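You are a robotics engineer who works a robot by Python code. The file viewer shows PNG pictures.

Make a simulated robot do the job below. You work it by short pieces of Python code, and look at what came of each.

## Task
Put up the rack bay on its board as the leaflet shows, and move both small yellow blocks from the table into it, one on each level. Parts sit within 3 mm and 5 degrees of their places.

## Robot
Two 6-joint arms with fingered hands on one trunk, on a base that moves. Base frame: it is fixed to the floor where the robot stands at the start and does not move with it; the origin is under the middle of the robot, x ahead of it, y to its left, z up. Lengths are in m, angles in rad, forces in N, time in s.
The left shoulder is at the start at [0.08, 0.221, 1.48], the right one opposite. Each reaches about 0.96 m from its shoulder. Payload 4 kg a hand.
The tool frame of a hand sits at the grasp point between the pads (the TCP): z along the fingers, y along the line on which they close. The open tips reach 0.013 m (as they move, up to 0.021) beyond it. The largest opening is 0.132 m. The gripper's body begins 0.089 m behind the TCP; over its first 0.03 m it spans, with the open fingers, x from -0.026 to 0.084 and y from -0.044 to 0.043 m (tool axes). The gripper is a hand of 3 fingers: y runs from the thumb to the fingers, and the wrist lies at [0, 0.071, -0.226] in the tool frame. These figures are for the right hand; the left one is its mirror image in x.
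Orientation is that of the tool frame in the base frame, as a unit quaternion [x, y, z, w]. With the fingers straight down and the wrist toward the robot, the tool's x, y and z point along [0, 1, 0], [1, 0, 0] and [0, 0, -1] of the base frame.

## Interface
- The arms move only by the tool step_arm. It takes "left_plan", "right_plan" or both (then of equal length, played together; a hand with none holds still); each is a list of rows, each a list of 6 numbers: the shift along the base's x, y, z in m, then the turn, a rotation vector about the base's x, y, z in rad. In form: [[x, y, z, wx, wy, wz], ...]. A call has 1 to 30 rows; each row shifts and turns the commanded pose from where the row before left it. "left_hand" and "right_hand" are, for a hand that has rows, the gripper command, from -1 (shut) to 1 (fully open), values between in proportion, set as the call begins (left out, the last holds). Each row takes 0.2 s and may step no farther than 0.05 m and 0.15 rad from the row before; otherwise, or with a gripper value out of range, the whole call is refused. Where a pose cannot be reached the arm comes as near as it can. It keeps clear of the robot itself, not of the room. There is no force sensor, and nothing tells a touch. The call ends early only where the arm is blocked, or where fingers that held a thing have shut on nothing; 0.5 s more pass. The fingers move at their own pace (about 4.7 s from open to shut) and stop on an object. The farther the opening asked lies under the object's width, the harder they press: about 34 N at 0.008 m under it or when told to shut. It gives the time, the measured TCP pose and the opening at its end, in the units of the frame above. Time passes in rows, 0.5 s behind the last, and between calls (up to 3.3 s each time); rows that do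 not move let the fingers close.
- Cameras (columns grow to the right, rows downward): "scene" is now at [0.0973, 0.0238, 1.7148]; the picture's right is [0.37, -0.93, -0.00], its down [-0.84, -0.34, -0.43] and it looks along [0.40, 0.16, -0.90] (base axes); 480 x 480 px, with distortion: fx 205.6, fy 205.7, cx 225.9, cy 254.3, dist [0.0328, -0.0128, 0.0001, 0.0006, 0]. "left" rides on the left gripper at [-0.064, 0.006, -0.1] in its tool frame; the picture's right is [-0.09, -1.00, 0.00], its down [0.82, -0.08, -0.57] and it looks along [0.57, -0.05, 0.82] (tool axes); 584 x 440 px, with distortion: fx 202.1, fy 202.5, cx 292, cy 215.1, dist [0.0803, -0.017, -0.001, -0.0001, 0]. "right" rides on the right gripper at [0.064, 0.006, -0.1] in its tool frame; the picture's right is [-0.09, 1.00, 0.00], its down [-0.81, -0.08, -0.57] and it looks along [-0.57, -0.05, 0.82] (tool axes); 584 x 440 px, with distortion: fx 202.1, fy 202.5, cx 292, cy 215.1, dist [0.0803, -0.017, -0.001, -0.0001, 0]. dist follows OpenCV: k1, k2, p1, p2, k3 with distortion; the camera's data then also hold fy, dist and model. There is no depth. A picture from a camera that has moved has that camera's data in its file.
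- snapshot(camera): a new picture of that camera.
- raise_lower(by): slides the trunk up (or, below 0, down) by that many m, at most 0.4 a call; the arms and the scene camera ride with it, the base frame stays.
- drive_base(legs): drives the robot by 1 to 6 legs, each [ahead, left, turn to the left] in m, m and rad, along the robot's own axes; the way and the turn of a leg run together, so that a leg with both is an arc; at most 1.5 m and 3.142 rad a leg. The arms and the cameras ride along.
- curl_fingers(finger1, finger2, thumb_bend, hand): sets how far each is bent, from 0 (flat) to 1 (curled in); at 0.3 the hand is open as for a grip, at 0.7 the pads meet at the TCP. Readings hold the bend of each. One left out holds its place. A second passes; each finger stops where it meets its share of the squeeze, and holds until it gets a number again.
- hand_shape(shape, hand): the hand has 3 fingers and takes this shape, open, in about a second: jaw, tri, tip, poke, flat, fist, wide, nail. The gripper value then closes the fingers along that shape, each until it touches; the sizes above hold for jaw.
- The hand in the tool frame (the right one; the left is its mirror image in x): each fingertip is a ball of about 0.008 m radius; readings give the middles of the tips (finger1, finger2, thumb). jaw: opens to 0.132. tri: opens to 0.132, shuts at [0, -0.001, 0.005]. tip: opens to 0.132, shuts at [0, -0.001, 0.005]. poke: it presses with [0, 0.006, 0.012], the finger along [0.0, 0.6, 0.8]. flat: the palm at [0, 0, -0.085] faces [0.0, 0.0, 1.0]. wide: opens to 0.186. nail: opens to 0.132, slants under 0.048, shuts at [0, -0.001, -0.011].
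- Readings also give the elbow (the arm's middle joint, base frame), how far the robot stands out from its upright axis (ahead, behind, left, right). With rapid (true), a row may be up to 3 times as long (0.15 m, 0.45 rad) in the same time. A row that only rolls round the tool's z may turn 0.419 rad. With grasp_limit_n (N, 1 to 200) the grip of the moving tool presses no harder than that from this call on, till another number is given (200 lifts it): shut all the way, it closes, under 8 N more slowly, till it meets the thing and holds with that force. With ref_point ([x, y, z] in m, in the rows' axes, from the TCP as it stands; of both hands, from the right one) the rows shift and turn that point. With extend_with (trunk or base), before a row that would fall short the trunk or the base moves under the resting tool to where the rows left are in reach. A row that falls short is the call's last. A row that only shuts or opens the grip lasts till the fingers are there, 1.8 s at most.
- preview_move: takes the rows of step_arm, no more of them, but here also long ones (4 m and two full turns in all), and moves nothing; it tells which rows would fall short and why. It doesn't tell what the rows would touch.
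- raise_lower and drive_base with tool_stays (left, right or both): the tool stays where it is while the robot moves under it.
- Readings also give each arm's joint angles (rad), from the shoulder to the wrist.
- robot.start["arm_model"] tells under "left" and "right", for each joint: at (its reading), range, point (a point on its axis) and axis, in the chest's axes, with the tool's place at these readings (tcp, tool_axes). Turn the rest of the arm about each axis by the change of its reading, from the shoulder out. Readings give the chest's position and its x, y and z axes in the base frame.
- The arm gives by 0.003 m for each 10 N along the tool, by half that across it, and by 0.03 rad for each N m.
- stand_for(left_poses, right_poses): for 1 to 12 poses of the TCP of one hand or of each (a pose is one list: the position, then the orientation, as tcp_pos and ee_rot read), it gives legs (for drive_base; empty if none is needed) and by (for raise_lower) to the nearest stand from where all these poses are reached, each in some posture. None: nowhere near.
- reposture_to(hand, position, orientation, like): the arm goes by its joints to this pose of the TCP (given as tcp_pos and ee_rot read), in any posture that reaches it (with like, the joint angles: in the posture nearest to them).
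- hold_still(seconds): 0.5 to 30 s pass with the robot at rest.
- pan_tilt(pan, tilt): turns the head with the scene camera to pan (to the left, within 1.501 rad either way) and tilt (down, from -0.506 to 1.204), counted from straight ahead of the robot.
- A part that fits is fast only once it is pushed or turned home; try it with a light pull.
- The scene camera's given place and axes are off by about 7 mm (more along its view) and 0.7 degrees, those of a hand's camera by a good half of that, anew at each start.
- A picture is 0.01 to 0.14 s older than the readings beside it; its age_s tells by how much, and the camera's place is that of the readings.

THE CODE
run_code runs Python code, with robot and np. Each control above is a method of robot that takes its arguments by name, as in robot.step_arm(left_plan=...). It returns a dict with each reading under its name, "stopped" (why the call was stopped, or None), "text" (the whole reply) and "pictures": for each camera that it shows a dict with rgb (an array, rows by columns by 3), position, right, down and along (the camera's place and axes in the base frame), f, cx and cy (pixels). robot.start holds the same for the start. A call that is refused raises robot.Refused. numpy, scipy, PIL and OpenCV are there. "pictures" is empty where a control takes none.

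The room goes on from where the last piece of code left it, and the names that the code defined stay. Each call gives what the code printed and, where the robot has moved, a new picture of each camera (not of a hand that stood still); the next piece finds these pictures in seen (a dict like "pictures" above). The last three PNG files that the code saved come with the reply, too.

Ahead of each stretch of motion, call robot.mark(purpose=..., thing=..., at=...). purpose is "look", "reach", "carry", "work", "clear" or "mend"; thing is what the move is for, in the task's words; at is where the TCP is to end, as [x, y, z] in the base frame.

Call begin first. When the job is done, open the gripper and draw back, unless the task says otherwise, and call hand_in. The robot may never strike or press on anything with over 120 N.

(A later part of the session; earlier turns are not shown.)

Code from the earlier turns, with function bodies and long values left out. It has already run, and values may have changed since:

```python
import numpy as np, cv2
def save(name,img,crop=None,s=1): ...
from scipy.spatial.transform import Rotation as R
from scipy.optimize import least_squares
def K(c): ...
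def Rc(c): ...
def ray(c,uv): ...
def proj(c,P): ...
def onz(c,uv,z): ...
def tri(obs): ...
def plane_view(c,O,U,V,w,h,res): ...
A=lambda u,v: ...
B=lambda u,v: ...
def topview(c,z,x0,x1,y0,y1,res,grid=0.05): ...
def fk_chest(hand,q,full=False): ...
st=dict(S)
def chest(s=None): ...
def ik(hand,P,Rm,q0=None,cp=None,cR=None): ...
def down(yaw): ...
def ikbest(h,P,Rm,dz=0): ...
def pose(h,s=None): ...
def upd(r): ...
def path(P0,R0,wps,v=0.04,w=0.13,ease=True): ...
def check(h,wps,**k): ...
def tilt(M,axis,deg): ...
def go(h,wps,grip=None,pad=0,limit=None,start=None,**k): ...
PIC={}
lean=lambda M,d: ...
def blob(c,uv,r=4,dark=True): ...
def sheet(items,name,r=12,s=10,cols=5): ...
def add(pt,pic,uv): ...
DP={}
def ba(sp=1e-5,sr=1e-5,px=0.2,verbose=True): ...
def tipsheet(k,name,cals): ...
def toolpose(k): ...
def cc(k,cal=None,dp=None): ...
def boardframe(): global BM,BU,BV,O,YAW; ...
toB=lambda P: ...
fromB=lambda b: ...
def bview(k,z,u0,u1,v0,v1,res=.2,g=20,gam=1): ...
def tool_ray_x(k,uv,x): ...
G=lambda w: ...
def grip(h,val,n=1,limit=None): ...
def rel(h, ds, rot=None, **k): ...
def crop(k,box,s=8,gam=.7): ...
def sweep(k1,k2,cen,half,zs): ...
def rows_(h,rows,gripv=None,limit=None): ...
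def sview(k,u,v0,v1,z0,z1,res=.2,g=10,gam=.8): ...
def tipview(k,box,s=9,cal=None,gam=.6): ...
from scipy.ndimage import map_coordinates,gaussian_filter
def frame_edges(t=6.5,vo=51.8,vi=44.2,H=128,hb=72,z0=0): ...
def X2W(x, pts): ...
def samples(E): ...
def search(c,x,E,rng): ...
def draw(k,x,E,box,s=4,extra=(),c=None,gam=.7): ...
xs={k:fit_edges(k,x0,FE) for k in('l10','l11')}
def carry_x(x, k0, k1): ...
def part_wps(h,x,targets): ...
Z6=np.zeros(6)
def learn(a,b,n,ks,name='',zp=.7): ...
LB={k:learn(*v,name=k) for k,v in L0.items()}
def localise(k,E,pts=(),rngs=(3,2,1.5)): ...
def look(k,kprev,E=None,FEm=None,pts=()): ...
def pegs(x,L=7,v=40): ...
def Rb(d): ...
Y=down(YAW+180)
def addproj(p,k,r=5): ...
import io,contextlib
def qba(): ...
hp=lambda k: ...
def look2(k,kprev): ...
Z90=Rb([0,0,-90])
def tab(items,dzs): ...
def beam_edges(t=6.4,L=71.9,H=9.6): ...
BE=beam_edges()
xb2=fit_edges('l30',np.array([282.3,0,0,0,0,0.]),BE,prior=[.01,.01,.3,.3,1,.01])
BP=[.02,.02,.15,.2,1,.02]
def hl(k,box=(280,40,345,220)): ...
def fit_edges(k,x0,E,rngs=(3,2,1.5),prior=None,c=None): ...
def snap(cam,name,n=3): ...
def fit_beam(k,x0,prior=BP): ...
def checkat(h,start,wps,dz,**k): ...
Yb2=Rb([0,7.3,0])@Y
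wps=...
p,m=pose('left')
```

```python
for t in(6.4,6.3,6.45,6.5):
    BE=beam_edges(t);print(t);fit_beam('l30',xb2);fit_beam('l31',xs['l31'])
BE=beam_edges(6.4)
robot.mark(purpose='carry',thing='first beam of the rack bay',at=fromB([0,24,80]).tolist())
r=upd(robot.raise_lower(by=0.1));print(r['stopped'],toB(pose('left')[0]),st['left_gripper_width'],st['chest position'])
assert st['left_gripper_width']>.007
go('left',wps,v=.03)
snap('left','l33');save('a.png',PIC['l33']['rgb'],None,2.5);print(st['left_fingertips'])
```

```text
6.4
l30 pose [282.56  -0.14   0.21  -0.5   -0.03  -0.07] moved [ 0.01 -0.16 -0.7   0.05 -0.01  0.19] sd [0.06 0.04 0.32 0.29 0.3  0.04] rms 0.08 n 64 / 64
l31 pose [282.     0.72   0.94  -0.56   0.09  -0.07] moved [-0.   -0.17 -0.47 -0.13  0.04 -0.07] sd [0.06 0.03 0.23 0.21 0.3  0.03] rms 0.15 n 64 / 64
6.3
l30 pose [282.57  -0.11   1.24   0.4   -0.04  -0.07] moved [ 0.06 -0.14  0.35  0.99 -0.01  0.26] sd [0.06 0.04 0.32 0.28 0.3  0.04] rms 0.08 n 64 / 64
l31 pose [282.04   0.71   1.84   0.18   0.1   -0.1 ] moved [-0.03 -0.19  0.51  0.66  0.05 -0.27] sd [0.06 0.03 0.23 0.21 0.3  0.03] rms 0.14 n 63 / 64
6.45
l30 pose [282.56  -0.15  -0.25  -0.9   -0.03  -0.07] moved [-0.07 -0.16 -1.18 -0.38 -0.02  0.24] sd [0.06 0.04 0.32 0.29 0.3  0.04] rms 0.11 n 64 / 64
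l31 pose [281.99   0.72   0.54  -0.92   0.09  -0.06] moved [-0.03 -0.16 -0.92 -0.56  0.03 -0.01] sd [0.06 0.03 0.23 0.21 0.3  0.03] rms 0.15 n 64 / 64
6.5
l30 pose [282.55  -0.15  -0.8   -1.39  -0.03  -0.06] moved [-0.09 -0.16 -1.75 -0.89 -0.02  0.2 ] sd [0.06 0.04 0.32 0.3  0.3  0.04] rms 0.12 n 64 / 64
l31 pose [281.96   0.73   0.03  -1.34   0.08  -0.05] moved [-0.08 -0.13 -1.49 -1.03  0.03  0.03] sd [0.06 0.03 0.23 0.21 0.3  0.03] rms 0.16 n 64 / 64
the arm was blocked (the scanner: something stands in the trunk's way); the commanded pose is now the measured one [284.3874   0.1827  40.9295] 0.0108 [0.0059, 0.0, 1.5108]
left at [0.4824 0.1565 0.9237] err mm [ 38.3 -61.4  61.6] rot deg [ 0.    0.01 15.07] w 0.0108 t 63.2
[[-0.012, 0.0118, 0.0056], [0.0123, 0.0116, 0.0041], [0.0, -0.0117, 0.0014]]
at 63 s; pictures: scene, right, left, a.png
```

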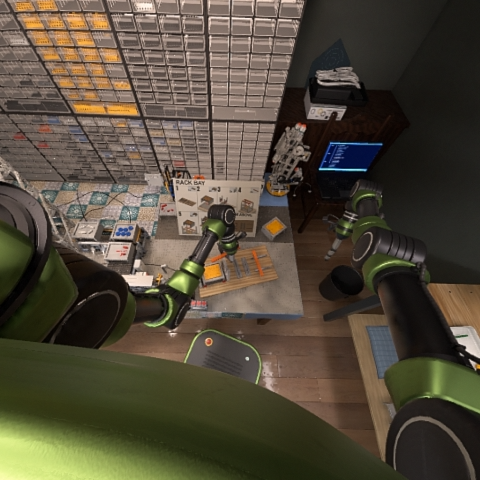

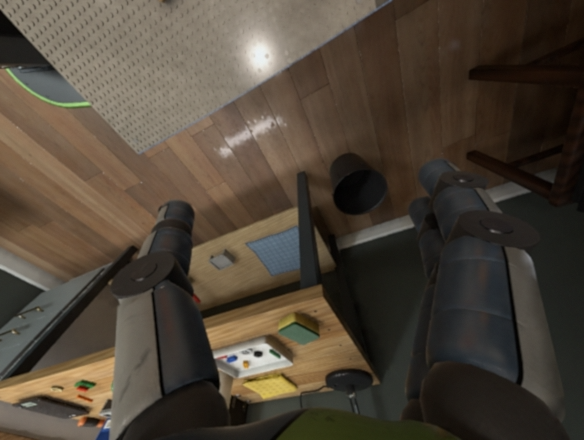

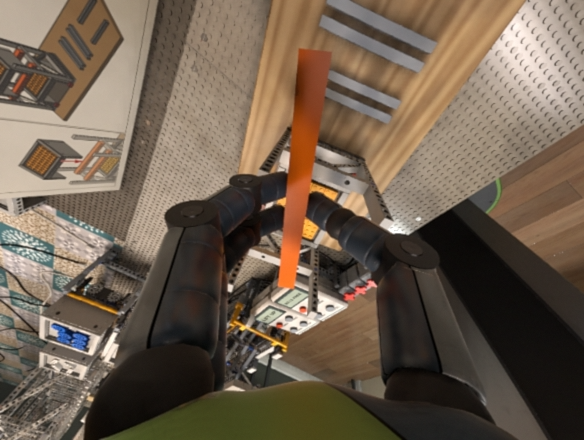

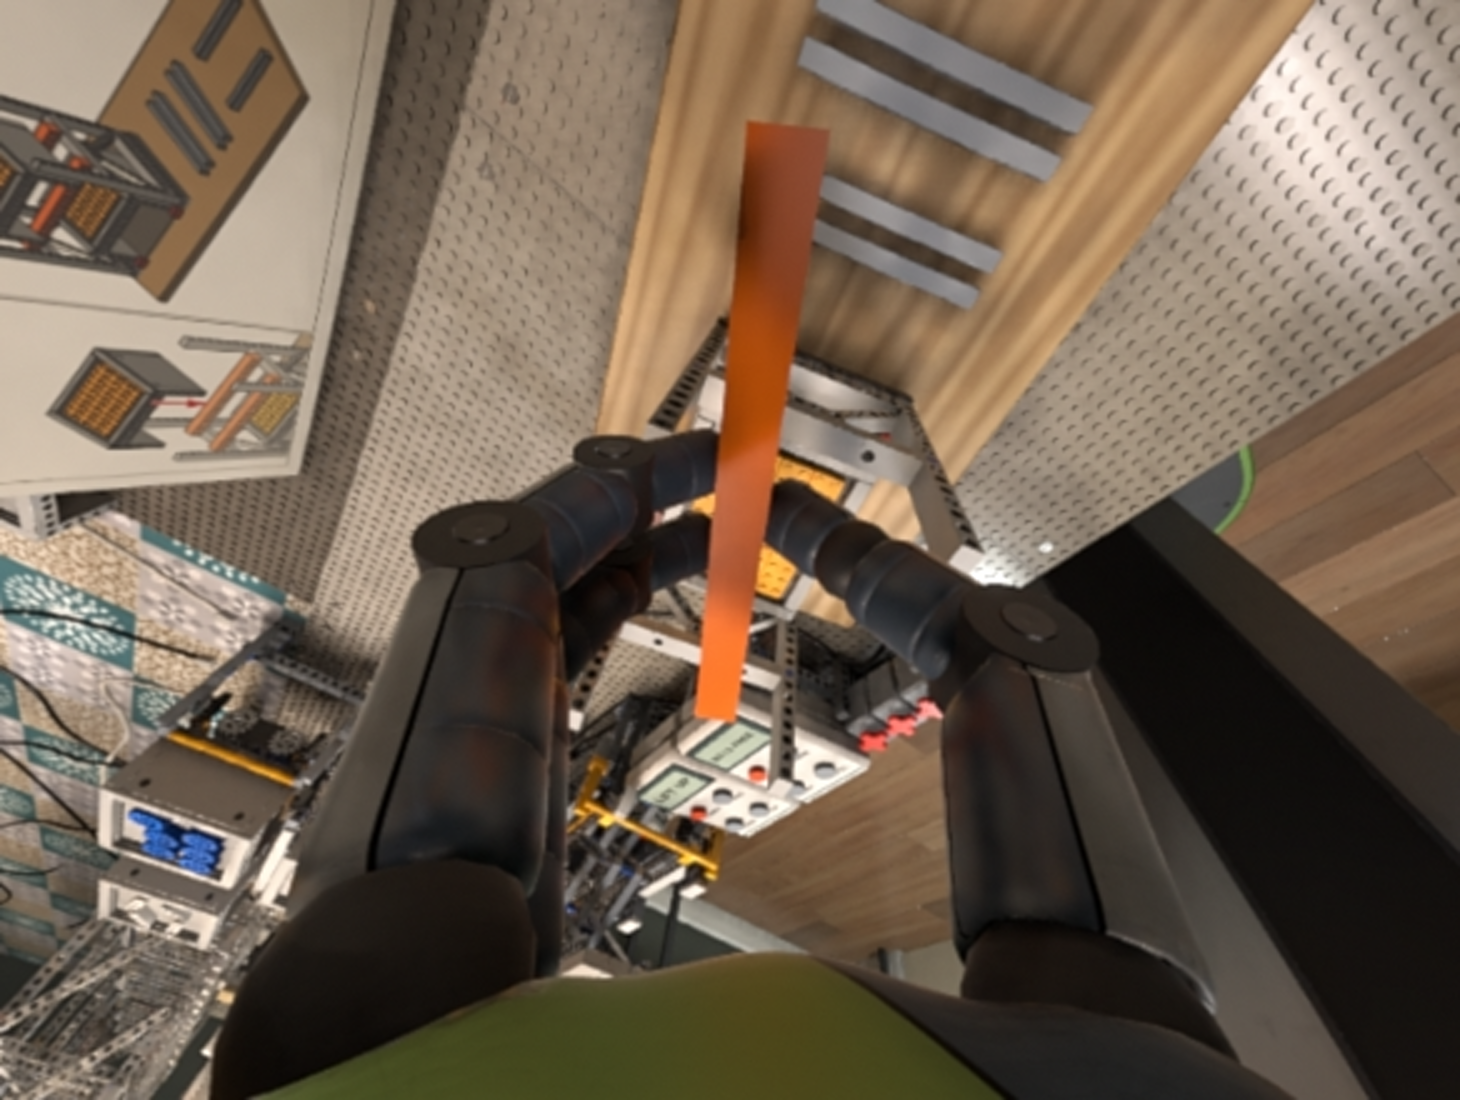

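```python
BE=beam_edges(6.335)
print(st['chest position'],st['trunk travel left (down, up)'],st['left_joint angles'],toB(pose('left')[0]),st['robot x, y, heading'])
cpn=chest()[0]
def need(P,cp,cR=None):
    for a in np.arange(0,25,.5):
        q,e=ik('left',P,Z90@Rb([0,a,0])@Y,None,cp,cR)
        if e<3e-4 and q[5]>-1.995:return a
for sh in[(0,0,0),(-.06,0,0),(-.12,0,0),(0,.08,0),(0,0,.02)]:
    print(sh,[need(fromB(p),cpn+sh) for p in[(22,24,152),(0,24,125),(0,24,100),(0,24,90),(0,24,80),(0,-24,150),(0,-24,90),(0,-24,80)]])
Yt=lambda a,z=-90:Rb([0,0,z])@Rb([0,a,0])@Y
wps=[(fromB([20,24,154]),Yt(16.5)),(fromB([0,24,125]),Yt(13.5)),(fromB([0,24,93]),Yt(8))]
rows,pp,rr=path(*pose('left'),wps,v=.025,w=.08);print(robot.preview_move(left_plan=rows.tolist())['text'])
```

```text
[0.0043, 0.0001, 1.5112] [-0.763, 0.077] [-0.077, 0.12, 0.0, 1.604, 0.513, -2.011, 1.124] [ 72.1524  18.6564 156.6295] [0.0001, -0.001, 0.0]
(0, 0, 0) [np.float64(20.5), np.float64(16.0), np.float64(11.0), np.float64(8.5), np.float64(6.5), np.float64(19.5), np.float64(7.5), np.float64(5.5)]
(-0.06, 0, 0) [np.float64(18.5), np.float64(14.0), np.float64(7.5), np.float64(4.0), np.float64(0.5), np.float64(19.5), np.float64(5.5), np.float64(3.0)]
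(-0.12, 0, 0) [np.float64(12.5), np.float64(6.5), np.float64(0.0), np.float64(0.0), np.float64(0.0), np.float64(17.0), np.float64(0.0), np.float64(0.0)]
(0, 0.08, 0) [np.float64(15.5), np.float64(10.5), np.float64(4.5), np.float64(1.5), np.float64(0.0), np.float64(13.5), np.float64(0.0), np.float64(0.0)]
(0, 0, 0.02) [np.float64(16.5), np.float64(12.0), np.float64(6.5), np.float64(4.0), np.float64(1.0), np.float64(15.5), np.float64(3.0), np.float64(1.0)]
left hand would fall short: row 2, 3, 5 (row 2: joint 5 at its end (1 is at the shoulder); short by 0.013 m and 0.07 rad; another posture of the arm reaches the last pose; with extend_with the robot looks for a place from which the rows are in reach)
left fingertips at the last pose, as now bent (base frame): [[0.463, 0.216, 0.856], [0.448, 0.235, 0.857], [0.437, 0.212, 0.856]]
at 63 s; pictures: scene
```

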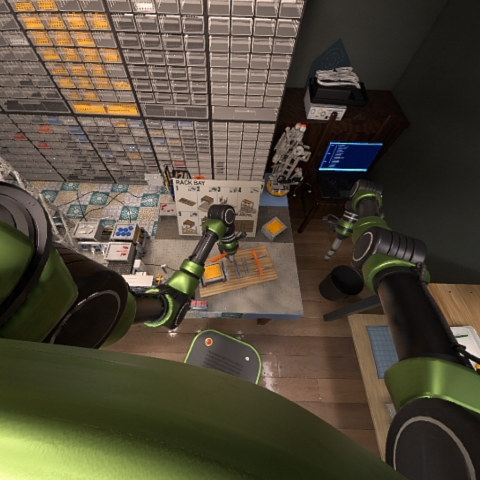

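```python
xs['l32']=fit_beam('l32',xs['l32'])
xs['l33']=fit_beam('l33',carry_x(xs['l32'],'l32','l33'));_=fit_beam('l33',xs['l33'],prior=[.02,.02,.15,.2,.03,.02])
wps=[(fromB([28,24,152]),Yt(21.5,-86)),(fromB([0,24,125]),Yt(18)),(fromB([0,24,92]),Yt(10.3))]
rows,pp,rr=path(*pose('left'),wps,v=.022,w=.08);tx=robot.preview_move(left_plan=rows.tolist())['text'];print(tx)
if 'every row is in reach' in tx:
    go('left',wps,v=.022,w=.08);snap('left','l34');save('a.png',PIC['l34']['rgb'],None,2.5);print(st['left_joint angles'],st['left_fingertips'])
```

```text
l32 pose [283.54  -1.26   1.99  -0.15  -0.05  -0.33] moved [-0.03 -0.16  0.03  0.38 -0.03 -0.16] sd [0.06 0.03 0.22 0.2  0.3  0.03] rms 0.22 n 64 / 64
l33 pose [ 70.93  19.32 147.42   0.1    1.9  -75.47] moved [-0.04 -0.03 -0.82 -0.76 -0.02  0.03] sd [0.06 0.03 0.26 0.23 0.3  0.03] rms 0.22 n 64 / 64
l33 pose [ 71.    19.05 147.43  -1.05   0.4  -75.46] moved [ 0.24 -0.03 -0.19 -0.22 -1.76 -0.01] sd [0.32 0.03 0.28 0.25 1.98 0.04] rms 0.2 n 64 / 64
every row is in reach
left fingertips at the last pose, as now bent (base frame): [[0.463, 0.215, 0.855], [0.449, 0.235, 0.856], [0.437, 0.211, 0.854]]
left at [0.4447 0.2172 0.8588] err mm [ 0.6 -0.7 -0.3] rot deg [-0.23 -0.19 -0.05] w 0.0107 t 65.6
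[0.038, 0.014, 0.0, 1.545, 0.309, -1.977, 0.651] [[-0.0114, 0.0108, 0.0033], [0.0128, 0.011, 0.0039], [0.0004, -0.0111, 0.0029]]
at 66 s; pictures: scene, left, a.png
```

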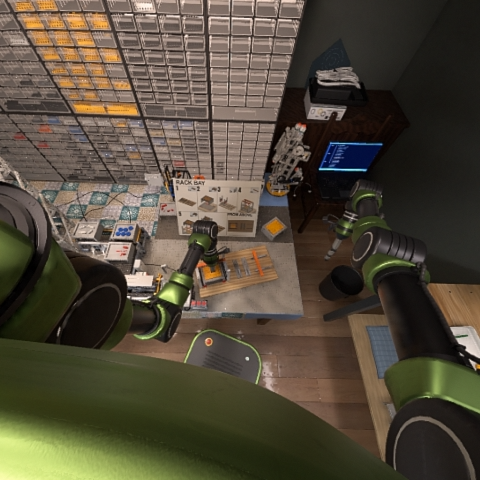

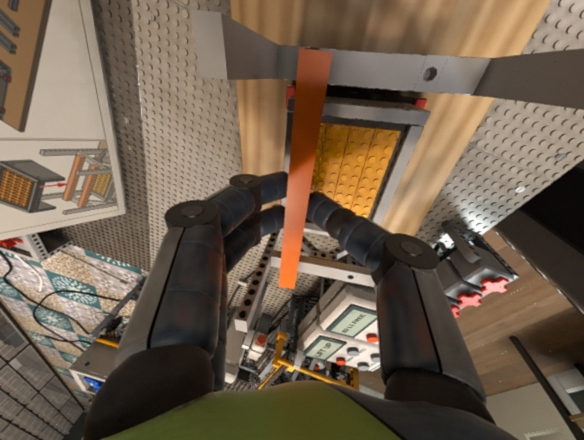

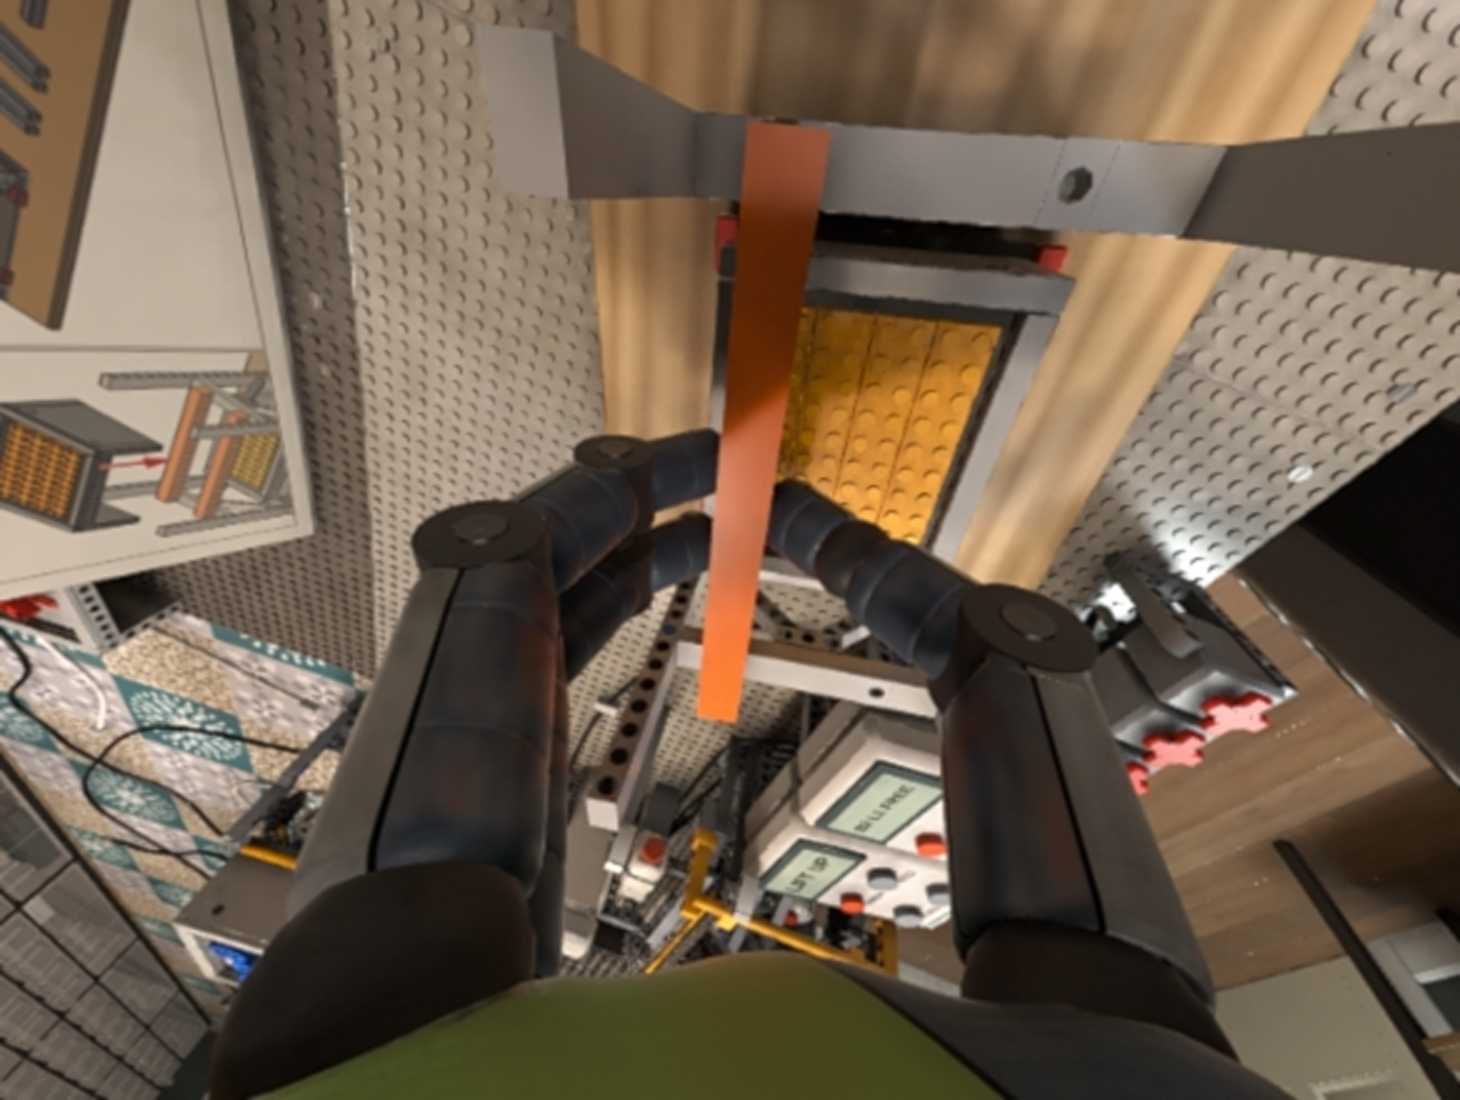

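```python
t=6.4;uR=68.1;uL=-68.1
ER=[((uR+t,-44,72),(uR+t,16,72),12),((uR-t,-44,72),(uR-t,16,72),12),((uR-t,44.1,72),(uR-t,44.1,128),8),((uR+t,44.1,72),(uR+t,44.1,128),8),((uR-t,44.1,128),(uR+t,44.1,128),6),((uR-t,-44.1,72),(uR+t,-44.1,72),5),((uR-t,-44.1,72),(uR-t,-44.1,100),5),((uR+t,-44.1,72),(uR+t,-44.1,100),5),
((uL+t,-40,72),(uL+t,14,72),10),((uL-t,-40,72),(uL-t,14,72),10),((uL+t,44.1,72),(uL+t,44.1,128),8),((uL-t,44.1,128),(uL-t,51.8,128),3),((uL-t,51.8,128),(uL+t,51.8,128),3),LB['yNear'],(LB['yRight'][0],LB['yRight'][1]-[0,16,0],8)]
def loc3(k,E=ER,vh=-24,sr=.004):
    dp=np.zeros(6);P=X2W(Z6,samples(E)[0]);H=fromB([uL,vh,72]);hp_=[]
    if vh:hp_=[(H,blob(PIC[k],proj(cc(k,None,dp),H)[0],5))]
    for rng in(8,4,2,1.5):
        q,n,w=search(cc(k,None,dp),Z6,E,rng)
        def f(dp):
            c=cc(k,None,dp);return np.r_[np.nan_to_num(((proj(c,P)-q)*n).sum(1))*w*.7,np.concatenate([(proj(c,p)[0]-u)*2 for p,u in hp_]+[[]]),dp/np.r_[[.002]*3,[sr]*3]*.3]
        r=least_squares(f,dp,loss='soft_l1',f_scale=.3,x_scale=1e-3);dp=r.x
    DP[k]=dp;print(k,'dp',(BM.T@dp[:3]*1e3).round(2),(dp[3:]*1e3).round(1),'rms',np.sqrt(np.mean(r.fun**2)).round(2))
def bp(x):
    M=R.from_rotvec(np.radians(x[3:])).as_matrix()
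    print('peg tips',toB(X2W(x,[(0,68.05,-7),(0,-68.05,-7)])).round(2).tolist(),'tops',toB(X2W(x,[(0,68.05,9.6),(0,-68.05,9.6)])).round(2).tolist(),'roll',np.degrees(np.arcsin(M[1,2])).round(1))
loc3('l34')
# beam taken as rolled 7.5 deg against the hand, as the frames were
def setroll(k,x,rel=7.5):
    m=BM.T@toolpose(k)[1];M=R.from_rotvec(np.radians(x[3:])).as_matrix();a=M[:,1]
    zt=-m[:,2];zt=zt-a*(zt@a);zt/=np.linalg.norm(zt);z=R.from_rotvec(-a*np.radians(rel)).apply(zt);M2=np.array([np.cross(a,z),a,z]).T
    return np.r_[x[:3]+9.6*(M[:,2]-z),np.degrees(R.from_matrix(M2).as_rotvec())]
xs['l34']=fit_beam('l34',setroll('l34',carry_x(xs['l33'],'l33','l34')));bp(xs['l34'])
bp(fit_beam('l34',xs['l34'],prior=[.02,.02,.15,.2,.03,.02]))
save('a.png',draw('l34',Z6,ER,(180,0,584,340),3,extra=[fromB([u,v,72]) for u in(uL,uR) for v in(24,-24)]+list(X2W(xs['l34'],[(0,68,-7),(0,-68,-7)]))))
```

```text
l34 dp [ 0.46  1.01 -0.23] [-1.5  1.1 -0.3] rms 0.28
l34 pose [  0.27  25.58  82.46   1.96   2.56 -90.45] moved [-0.09 -0.12 -0.12  0.19  0.05 -0.1 ] sd [0.06 0.03 0.27 0.24 0.3  0.03] rms 0.15 n 64 / 64
peg tips [[68.27, 25.37, 75.01], [-67.82, 26.48, 75.94]] tops [[68.37, 24.54, 91.59], [-67.72, 25.65, 92.52]] roll -2.9
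l34 pose [  0.26  26.01  82.48   4.09   4.72 -90.4 ] moved [-0.52 -0.14 -0.41 -0.07  2.73 -0.09] sd [0.31 0.03 0.27 0.25 1.92 0.03] rms 0.14 n 64 / 64
peg tips [[68.26, 26.15, 75.01], [-67.83, 27.24, 76.01]] tops [[68.37, 24.53, 91.53], [-67.72, 25.62, 92.53]] roll -5.6
at 66 s; pictures: a.png
```

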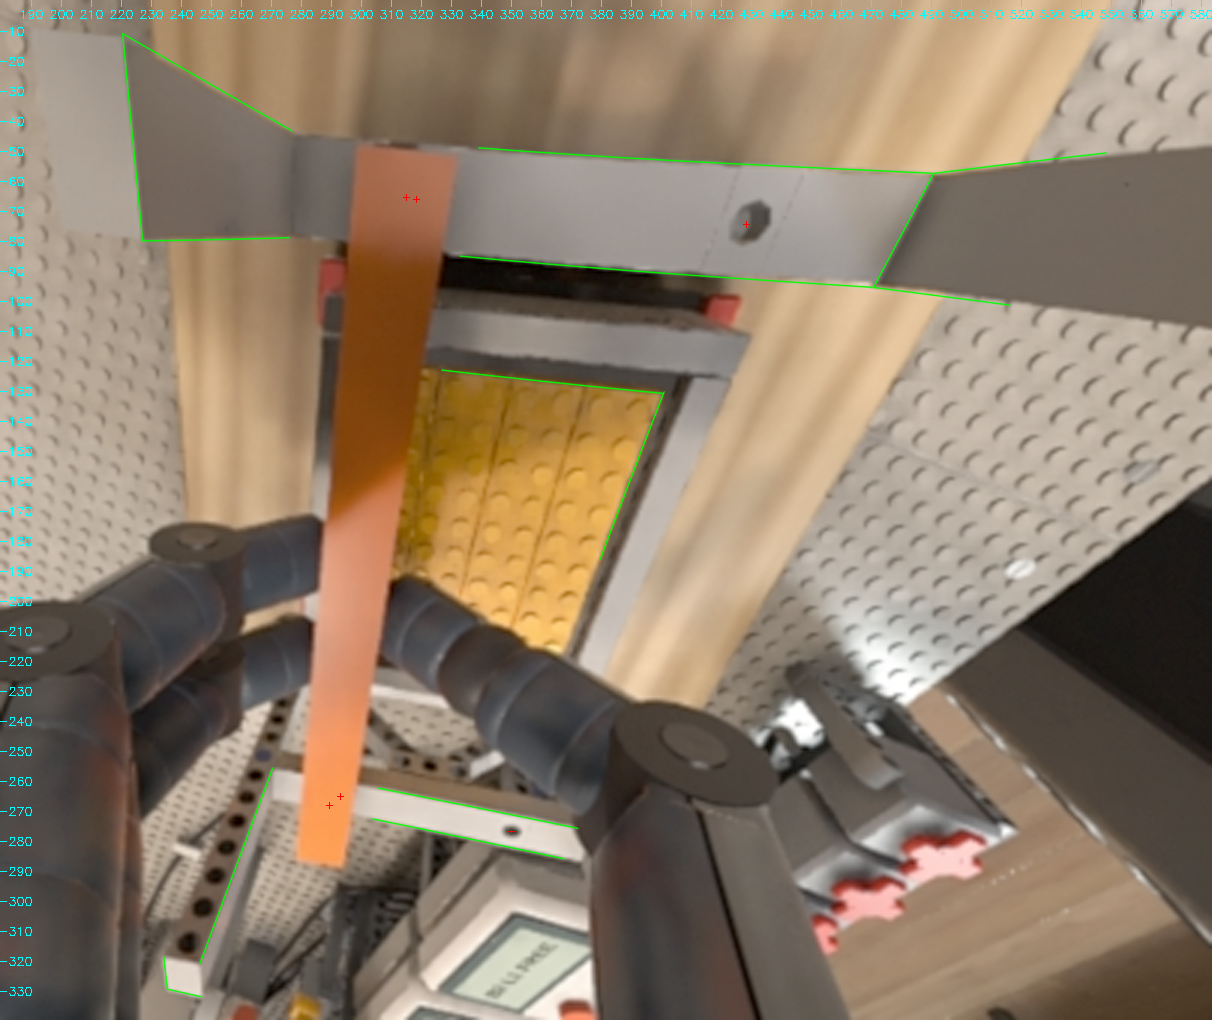

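```python
def circ(cx,cy,z,r=2.35,n=12):
    a=np.linspace(0,2*np.pi,n+1);return [((cx+r*np.cos(a[i]),cy+r*np.sin(a[i]),z),(cx+r*np.cos(a[i+1]),cy+r*np.sin(a[i+1]),z),2) for i in range(n)]
ER2=ER+circ(uR,-24,72)
loc3('l34',ER2);xs['l34']=fit_beam('l34',setroll('l34',xs['l34']));bp(xs['l34']);print(proj(cc('l34'),fromB([uR,-24,72])),toB(onz(cc('l34'),(429.7,73.2),O[2]+.072)))
def beam_target(v,ztip,roll=0,u=0):
    M=(R.from_rotvec([np.radians(roll),0,0])*R.from_rotvec([0,0,-np.pi/2]));return np.r_[np.array([u,v,ztip])+M.apply([0,0,7]),np.degrees(M.as_rotvec())]
wps=part_wps('left',xs['l34'],[beam_target(23.8,72.8,1.8)])
rows,pp,rr=path(*pose('left'),wps,v=.002,w=.02);tx=robot.preview_move(left_plan=rows.tolist())['text'];print(tx)
def look3(k,kprev,E=None,vh=-24,rel=7.5):
    snap('left',k);loc3(k,E or ER2,vh);xs[k]=fit_beam(k,setroll(k,carry_x(xs[kprev],kprev,k),rel));bp(xs[k]);print('tcp',toB(toolpose(k)[0]+DP[k][:3]).round(1),st['left_gripper_width'],st['left_joint angles'][5])
if 'every row is in reach' in tx:
    go('left',wps,v=.002,w=.02);look3('l35','l34')
```

```text
l34 dp [ 0.59  1.21 -0.49] [-0.9  2.7  0.2] rms 0.31
l34 pose [  0.22  25.65  82.27   1.87   2.64 -90.42] moved [-0.1  -0.12 -0.52 -0.15  0.04 -0.08] sd [0.06 0.03 0.27 0.25 0.3  0.03] rms 0.15 n 64 / 64
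peg tips [[68.2, 25.49, 74.68], [-67.89, 26.51, 75.88]] tops [[68.34, 24.66, 91.26], [-67.75, 25.68, 92.46]] roll -2.9
[[428.9665  74.133 ]] [ 68.4258 -24.1389  72.    ]
every row is in reach
left fingertips at the last pose, as now bent (base frame): [[0.46, 0.214, 0.854], [0.446, 0.233, 0.853], [0.436, 0.211, 0.851]]
left at [0.4439 0.2173 0.856 ] err mm [ 0.9  1.  -0.4] rot deg [ 0.24 -0.07 -0.06] w 0.0107 t 66.4
l35 dp [ 0.48  1.06 -0.02] [-0.8  2.1 -0.3] rms 0.32
l35 pose [  0.03  24.27  80.45   1.53   1.66 -89.99] moved [-0.09  0.07 -0.08 -0.21  0.07 -0.08] sd [0.06 0.03 0.28 0.26 0.3  0.04] rms 0.2 n 63 / 64
peg tips [[68.07, 24.52, 73.35], [-68.03, 24.51, 73.56]] tops [[68.1, 23.94, 89.94], [-68.0, 23.92, 90.15]] roll -2.0
tcp [ 0.5 24.  88.5] 0.0107 -1.977
at 66 s; pictures: scene
```

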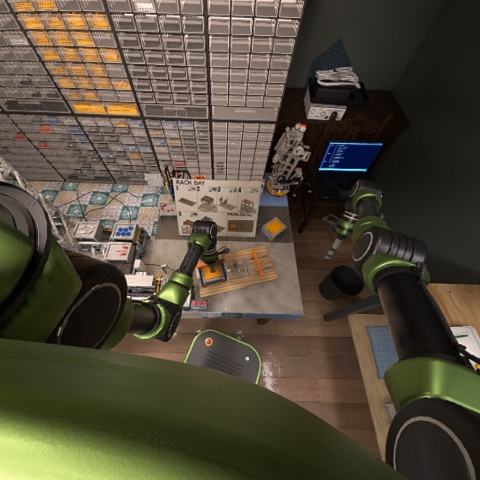

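```python
robot.mark(purpose='work',thing='first beam of the rack bay',at=fromB([0,24,79]).tolist())
rows_('left',[(0,-.35,-.8,-.3,0,0),(0,0,-1.2,-.4,0,0),(0,0,-1.5,-.4,0,0),(0,0.1,-1.3,-.3,0,0)])
look3('l36','l35')
```

```text
None B [ 1.4 22.  84.2] z-axis [ 0.013  0.137 -0.991] w 0.0112 [[-0.0114, 0.0108, 0.0033], [0.0128, 0.011, 0.0039], [-0.0001, -0.0122, 0.0034]] 67.7
l36 dp [-0.09  1.27 -0.4 ] [1.1 2.1 0.9] rms 0.31
l36 pose [ -0.17  22.97  75.73   0.94  -0.32 -90.16] moved [ 0.01  0.08  0.06  0.14  0.03 -0.05] sd [0.06 0.03 0.25 0.22 0.3  0.03] rms 0.14 n 62 / 64
peg tips [[67.97, 22.82, 69.68], [-68.12, 23.21, 67.78]] tops [[67.74, 22.71, 86.28], [-68.35, 23.09, 84.38]] roll -0.4
tcp [ 0.4 23.9 83.7] 0.0112 -1.984
at 68 s; pictures: scene, left
```

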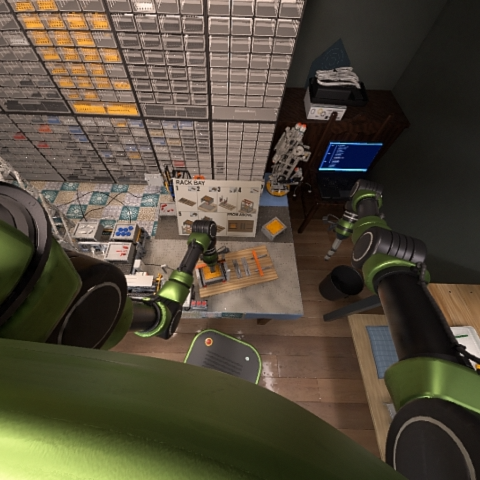

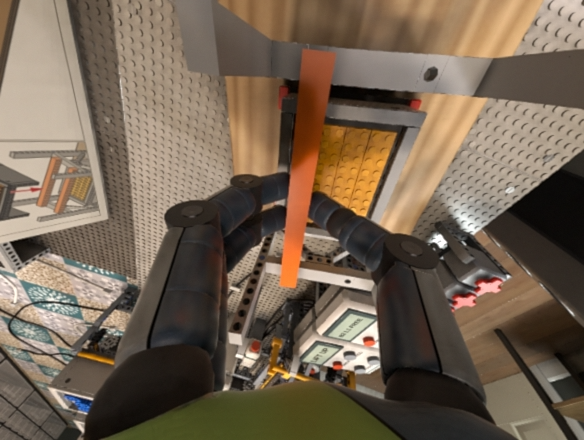

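```python
rows_('left',[(0,.5,-1,-.2,.3,0),(0,.4,-2,-.4,.3,0),(0,0,-2,-.3,0,0),(0,0,-2),(0,0,-1.7),(0,0,-1.2)])
look3('l37','l36',rel=6.5);print(st['left_fingertips'])
save('a.png',PIC['l37']['rgb'],None,2.5)
```

```text
None B [ 1.1 23.5 79.9] z-axis [-0.002  0.122 -0.992] w 0.0112 [[-0.0114, 0.0108, 0.0033], [0.0128, 0.011, 0.0039], [-0.0001, -0.0122, 0.0034]] 69.0
l37 dp [-0.    0.49 -0.14] [1.  2.8 0.7] rms 0.33
l37 pose [ -0.03  23.87  71.94   0.09   0.82 -90.  ] moved [-0.03  0.03 -0.03 -0.08  0.06 -0.1 ] sd [0.06 0.03 0.27 0.24 0.3  0.03] rms 0.17 n 64 / 64
peg tips [[67.96, 23.94, 64.4], [-68.14, 23.94, 65.49]] tops [[68.09, 23.78, 81.0], [-68.0, 23.77, 82.09]] roll -0.6
tcp [ 0.8 24.3 79. ] 0.0112 -1.984
[[-0.0114, 0.0108, 0.0033], [0.0128, 0.011, 0.0039], [-0.0001, -0.0122, 0.0034]]
at 69 s; pictures: scene, left, a.png
```

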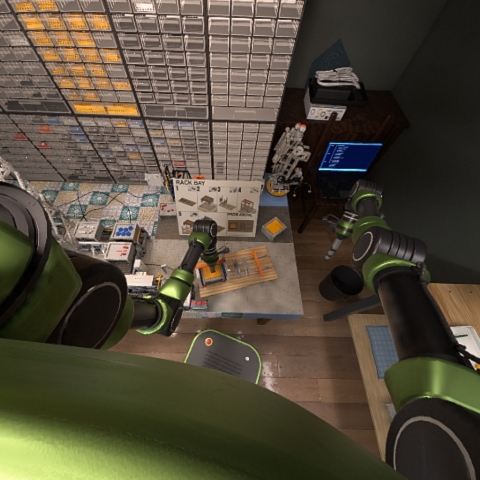

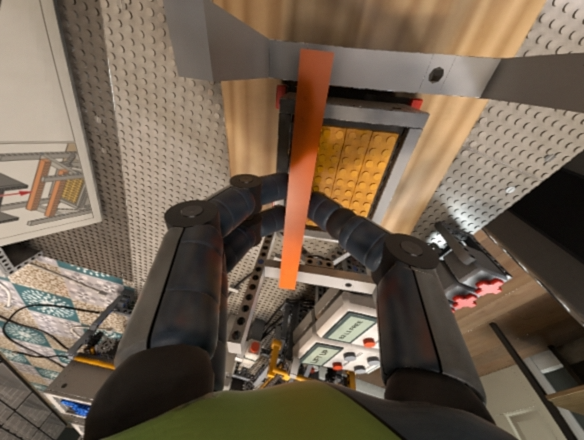

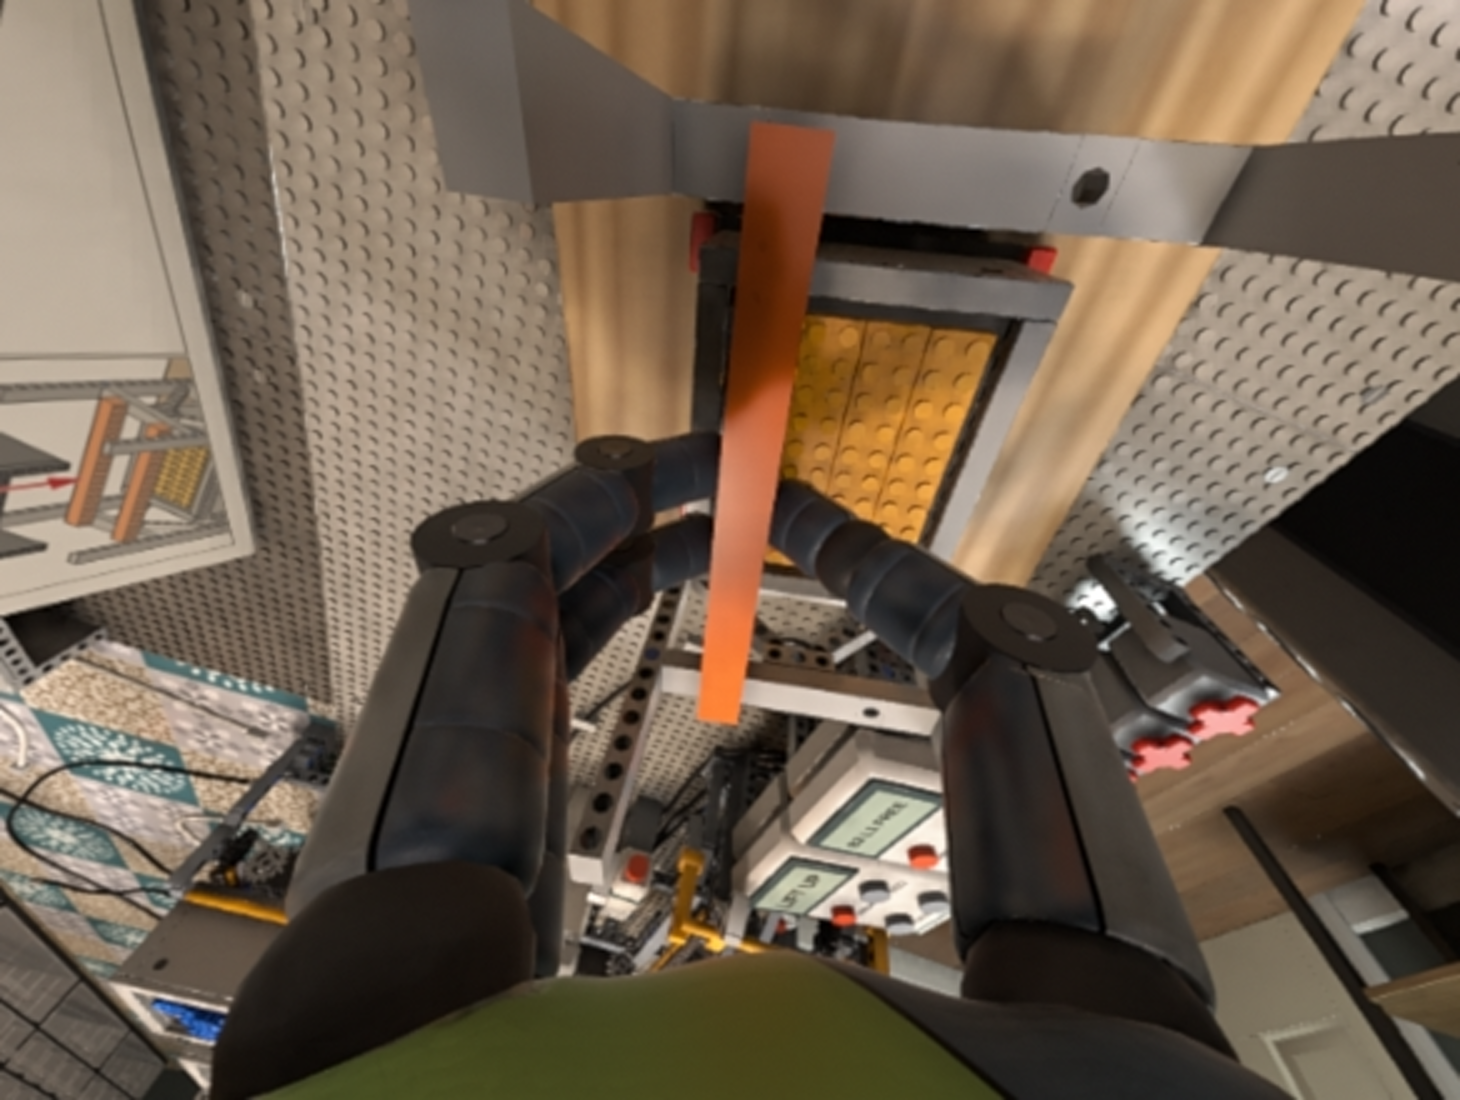

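```python
rows_('left',[(0,0,3,.2,0,0),(0,0,3,.2,0,0),(0,0,1.3),(0,0,.7)])
look3('l38','l37',rel=7)
```

```text
None B [ 0.9 22.4 82.4] z-axis [ 0.002  0.127 -0.992] w 0.0112 [[-0.0114, 0.0108, 0.0033], [0.0128, 0.011, 0.0039], [-0.0001, -0.0122, 0.0034]] 70.0
l38 dp [ 0.69  1.27 -0.75] [ 2.4  2.8 -0.4] rms 0.32
l38 pose [ -0.04  23.5   73.     0.38   0.16 -90.  ] moved [ 0.    0.08 -0.55 -0.1   0.04 -0.04] sd [0.06 0.03 0.27 0.24 0.3  0.03] rms 0.13 n 63 / 64
peg tips [[68.02, 23.54, 66.17], [-68.08, 23.54, 65.84]] tops [[67.98, 23.45, 82.77], [-68.12, 23.44, 82.44]] roll -0.3
tcp [ 0.8 24.3 80.7] 0.0112 -1.988
at 70 s; pictures: scene
```

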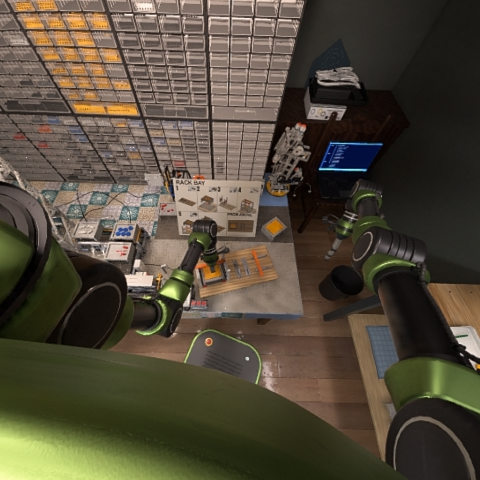

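```python
for k in('l34','l35','l36','l37','l38'):
    c=cc(k);x=xs[k]
    E=beam_edges(6.335);q,n,w=search(c,x,E,1.5);P,_=samples(E)
    out=[];i=0
    for a,b,m_ in E:
        Q=np.array([toB(onz(c,u,O[2]+.0816)) for u in q[i:i+m_]]);i+=m_;out.append(Q.mean(0)[:2].round(2).tolist())
    print(k,out,'w near %.2f far %.2f'%(out[0][1]-out[3][1],out[1][1]-out[4][1]))
save('a.png',np.vstack([np.hstack([crop(k,(260,35,350,95),8) for k in('l37','l38')]),np.hstack([crop(k,(255,245,345,305),8) for k in('l37','l38')])]))
```

```text
l34 [[48.22, 32.73], [-60.7, 33.71], [-86.63, 26.87], [48.21, 18.8], [-60.02, 19.65], [72.84, 25.54]] w near 13.93 far 14.06
l35 [[48.22, 31.49], [-58.27, 31.49], [-83.56, 24.61], [48.29, 17.68], [-57.72, 17.76], [72.58, 24.61]] w near 13.81 far 13.73
l36 [[48.5, 29.58], [-52.17, 29.67], [-75.81, 23.22], [48.48, 16.28], [-52.11, 16.66], [71.94, 22.89]] w near 13.30 far 13.01
l37 [[49.55, 30.07], [-48.87, 30.11], [-72.69, 23.79], [49.57, 17.42], [-48.72, 17.45], [71.9, 23.76]] w near 12.65 far 12.66
l38 [[49.2, 29.89], [-49.57, 29.85], [-73.13, 23.47], [49.21, 17.05], [-49.48, 17.08], [71.9, 23.48]] w near 12.84 far 12.77
at 70 s; pictures: a.png
```

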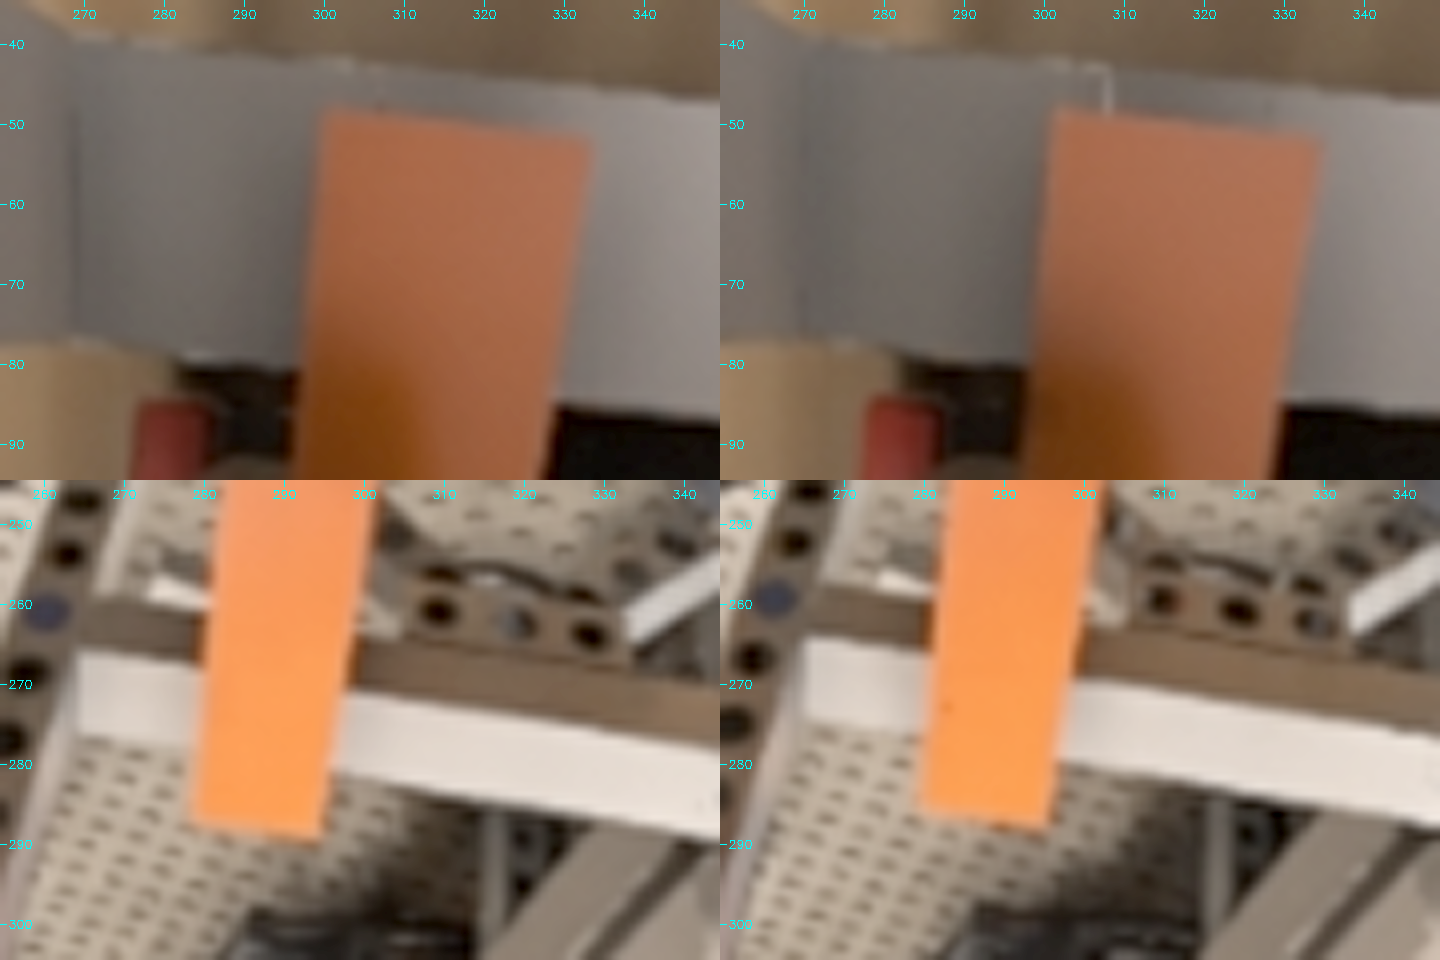

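```python
def ends(k):
    c=cc(k);E=beam_edges(6.335);q,n,w=search(c,xs[k],E,1.5);out=[];i=0
    for a,b,m_ in E:
        Q=np.array([toB(onz(c,u,O[2]+.0816)) for u in q[i:i+m_]]);i+=m_;out.append(Q.mean(0)[:2].round(2).tolist())
    print(k,'ends',out[2],out[5],'w near %.2f far %.2f'%(out[0][1]-out[3][1],out[1][1]-out[4][1]))
rows_('left',[(0,.2,1.5,.4,0,0)])
look3('l39','l38',rel=7);ends('l39')
```

```text
None B [ 1.  23.4 83.3] z-axis [ 0.002  0.133 -0.991] w 0.0112 [[-0.0114, 0.0108, 0.0033], [0.0128, 0.011, 0.0039], [-0.0001, -0.0122, 0.0034]] 70.6
l39 dp [ 0.85  1.2  -0.58] [0.8 2.2 1.8] rms 0.31
l39 pose [  0.02  23.54  74.66   0.71   0.38 -90.01] moved [-0.02  0.06 -0.47 -0.15  0.06 -0.05] sd [0.06 0.03 0.27 0.24 0.3  0.03] rms 0.15 n 63 / 64
peg tips [[68.09, 23.61, 67.91], [-68.01, 23.64, 67.4]] tops [[68.03, 23.41, 84.51], [-68.07, 23.44, 84.0]] roll -0.7
tcp [ 0.6 24.5 82.7] 0.0112 -1.988
l39 ends [-75.26, 23.54] [72.07, 23.52] w near 13.09 far 12.98
at 71 s; pictures: scene
```

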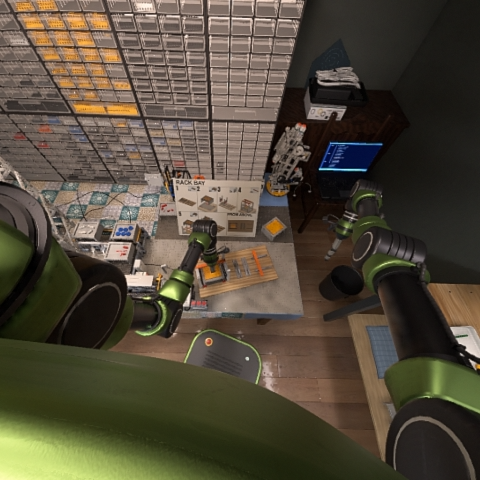

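```python
robot.mark(purpose='work',thing='first beam of the rack bay',at=fromB([0,24,79]).tolist())
rows_('left',[(0,-.3,2.5,.7,0,0),(0,-.3,3,.8,0,0),(0,-.2,2.5,.6,0,0)])
look3('l40','l39',rel=4.5);ends('l40');print(st['left_fingertips']);bp(fit_beam('l40',xs['l40'],prior=[.02,.02,.15,.2,.03,.02]))
save('a.png',np.hstack([crop(k,(265,35,350,300),5) for k in('l35','l37','l40')]))
```

```text
None B [ 1.4 22.7 90.8] z-axis [ 0.     0.17  -0.985] w 0.0112 [[-0.0114, 0.0108, 0.0033], [0.0128, 0.011, 0.0039], [-0.0001, -0.0122, 0.0034]] 71.6
l40 dp [-0.8   1.54 -0.1 ] [-8.4 -1.4  1.8] rms 0.32
l40 pose [  0.15  23.65  81.87   4.57   3.68 -89.95] moved [-0.04  0.1  -0.55  0.03 -0.02 -0.13] sd [0.06 0.03 0.28 0.25 0.3  0.03] rms 0.17 n 64 / 64
peg tips [[68.27, 24.24, 75.57], [-67.82, 24.33, 74.24]] tops [[68.11, 22.72, 92.1], [-67.99, 22.82, 90.77]] roll -5.2
tcp [-0.2 24.1 90.5] 0.0112 -1.983
l40 ends [-84.22, 23.49] [72.73, 23.49] w near 14.04 far 13.84
[[-0.0114, 0.0108, 0.0033], [0.0128, 0.011, 0.0039], [-0.0001, -0.0122, 0.0034]]
l40 pose [  0.15  23.46  81.81   3.59   2.79 -89.98] moved [ 0.14  0.1  -0.55  0.02 -1.18 -0.13] sd [0.3  0.03 0.28 0.25 1.89 0.03] rms 0.17 n 64 / 64
peg tips [[68.26, 23.91, 75.44], [-67.83, 24.0, 74.22]] tops [[68.11, 22.73, 92.0], [-67.98, 22.83, 90.78]] roll -4.1
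at 72 s; pictures: scene, left, a.png
```

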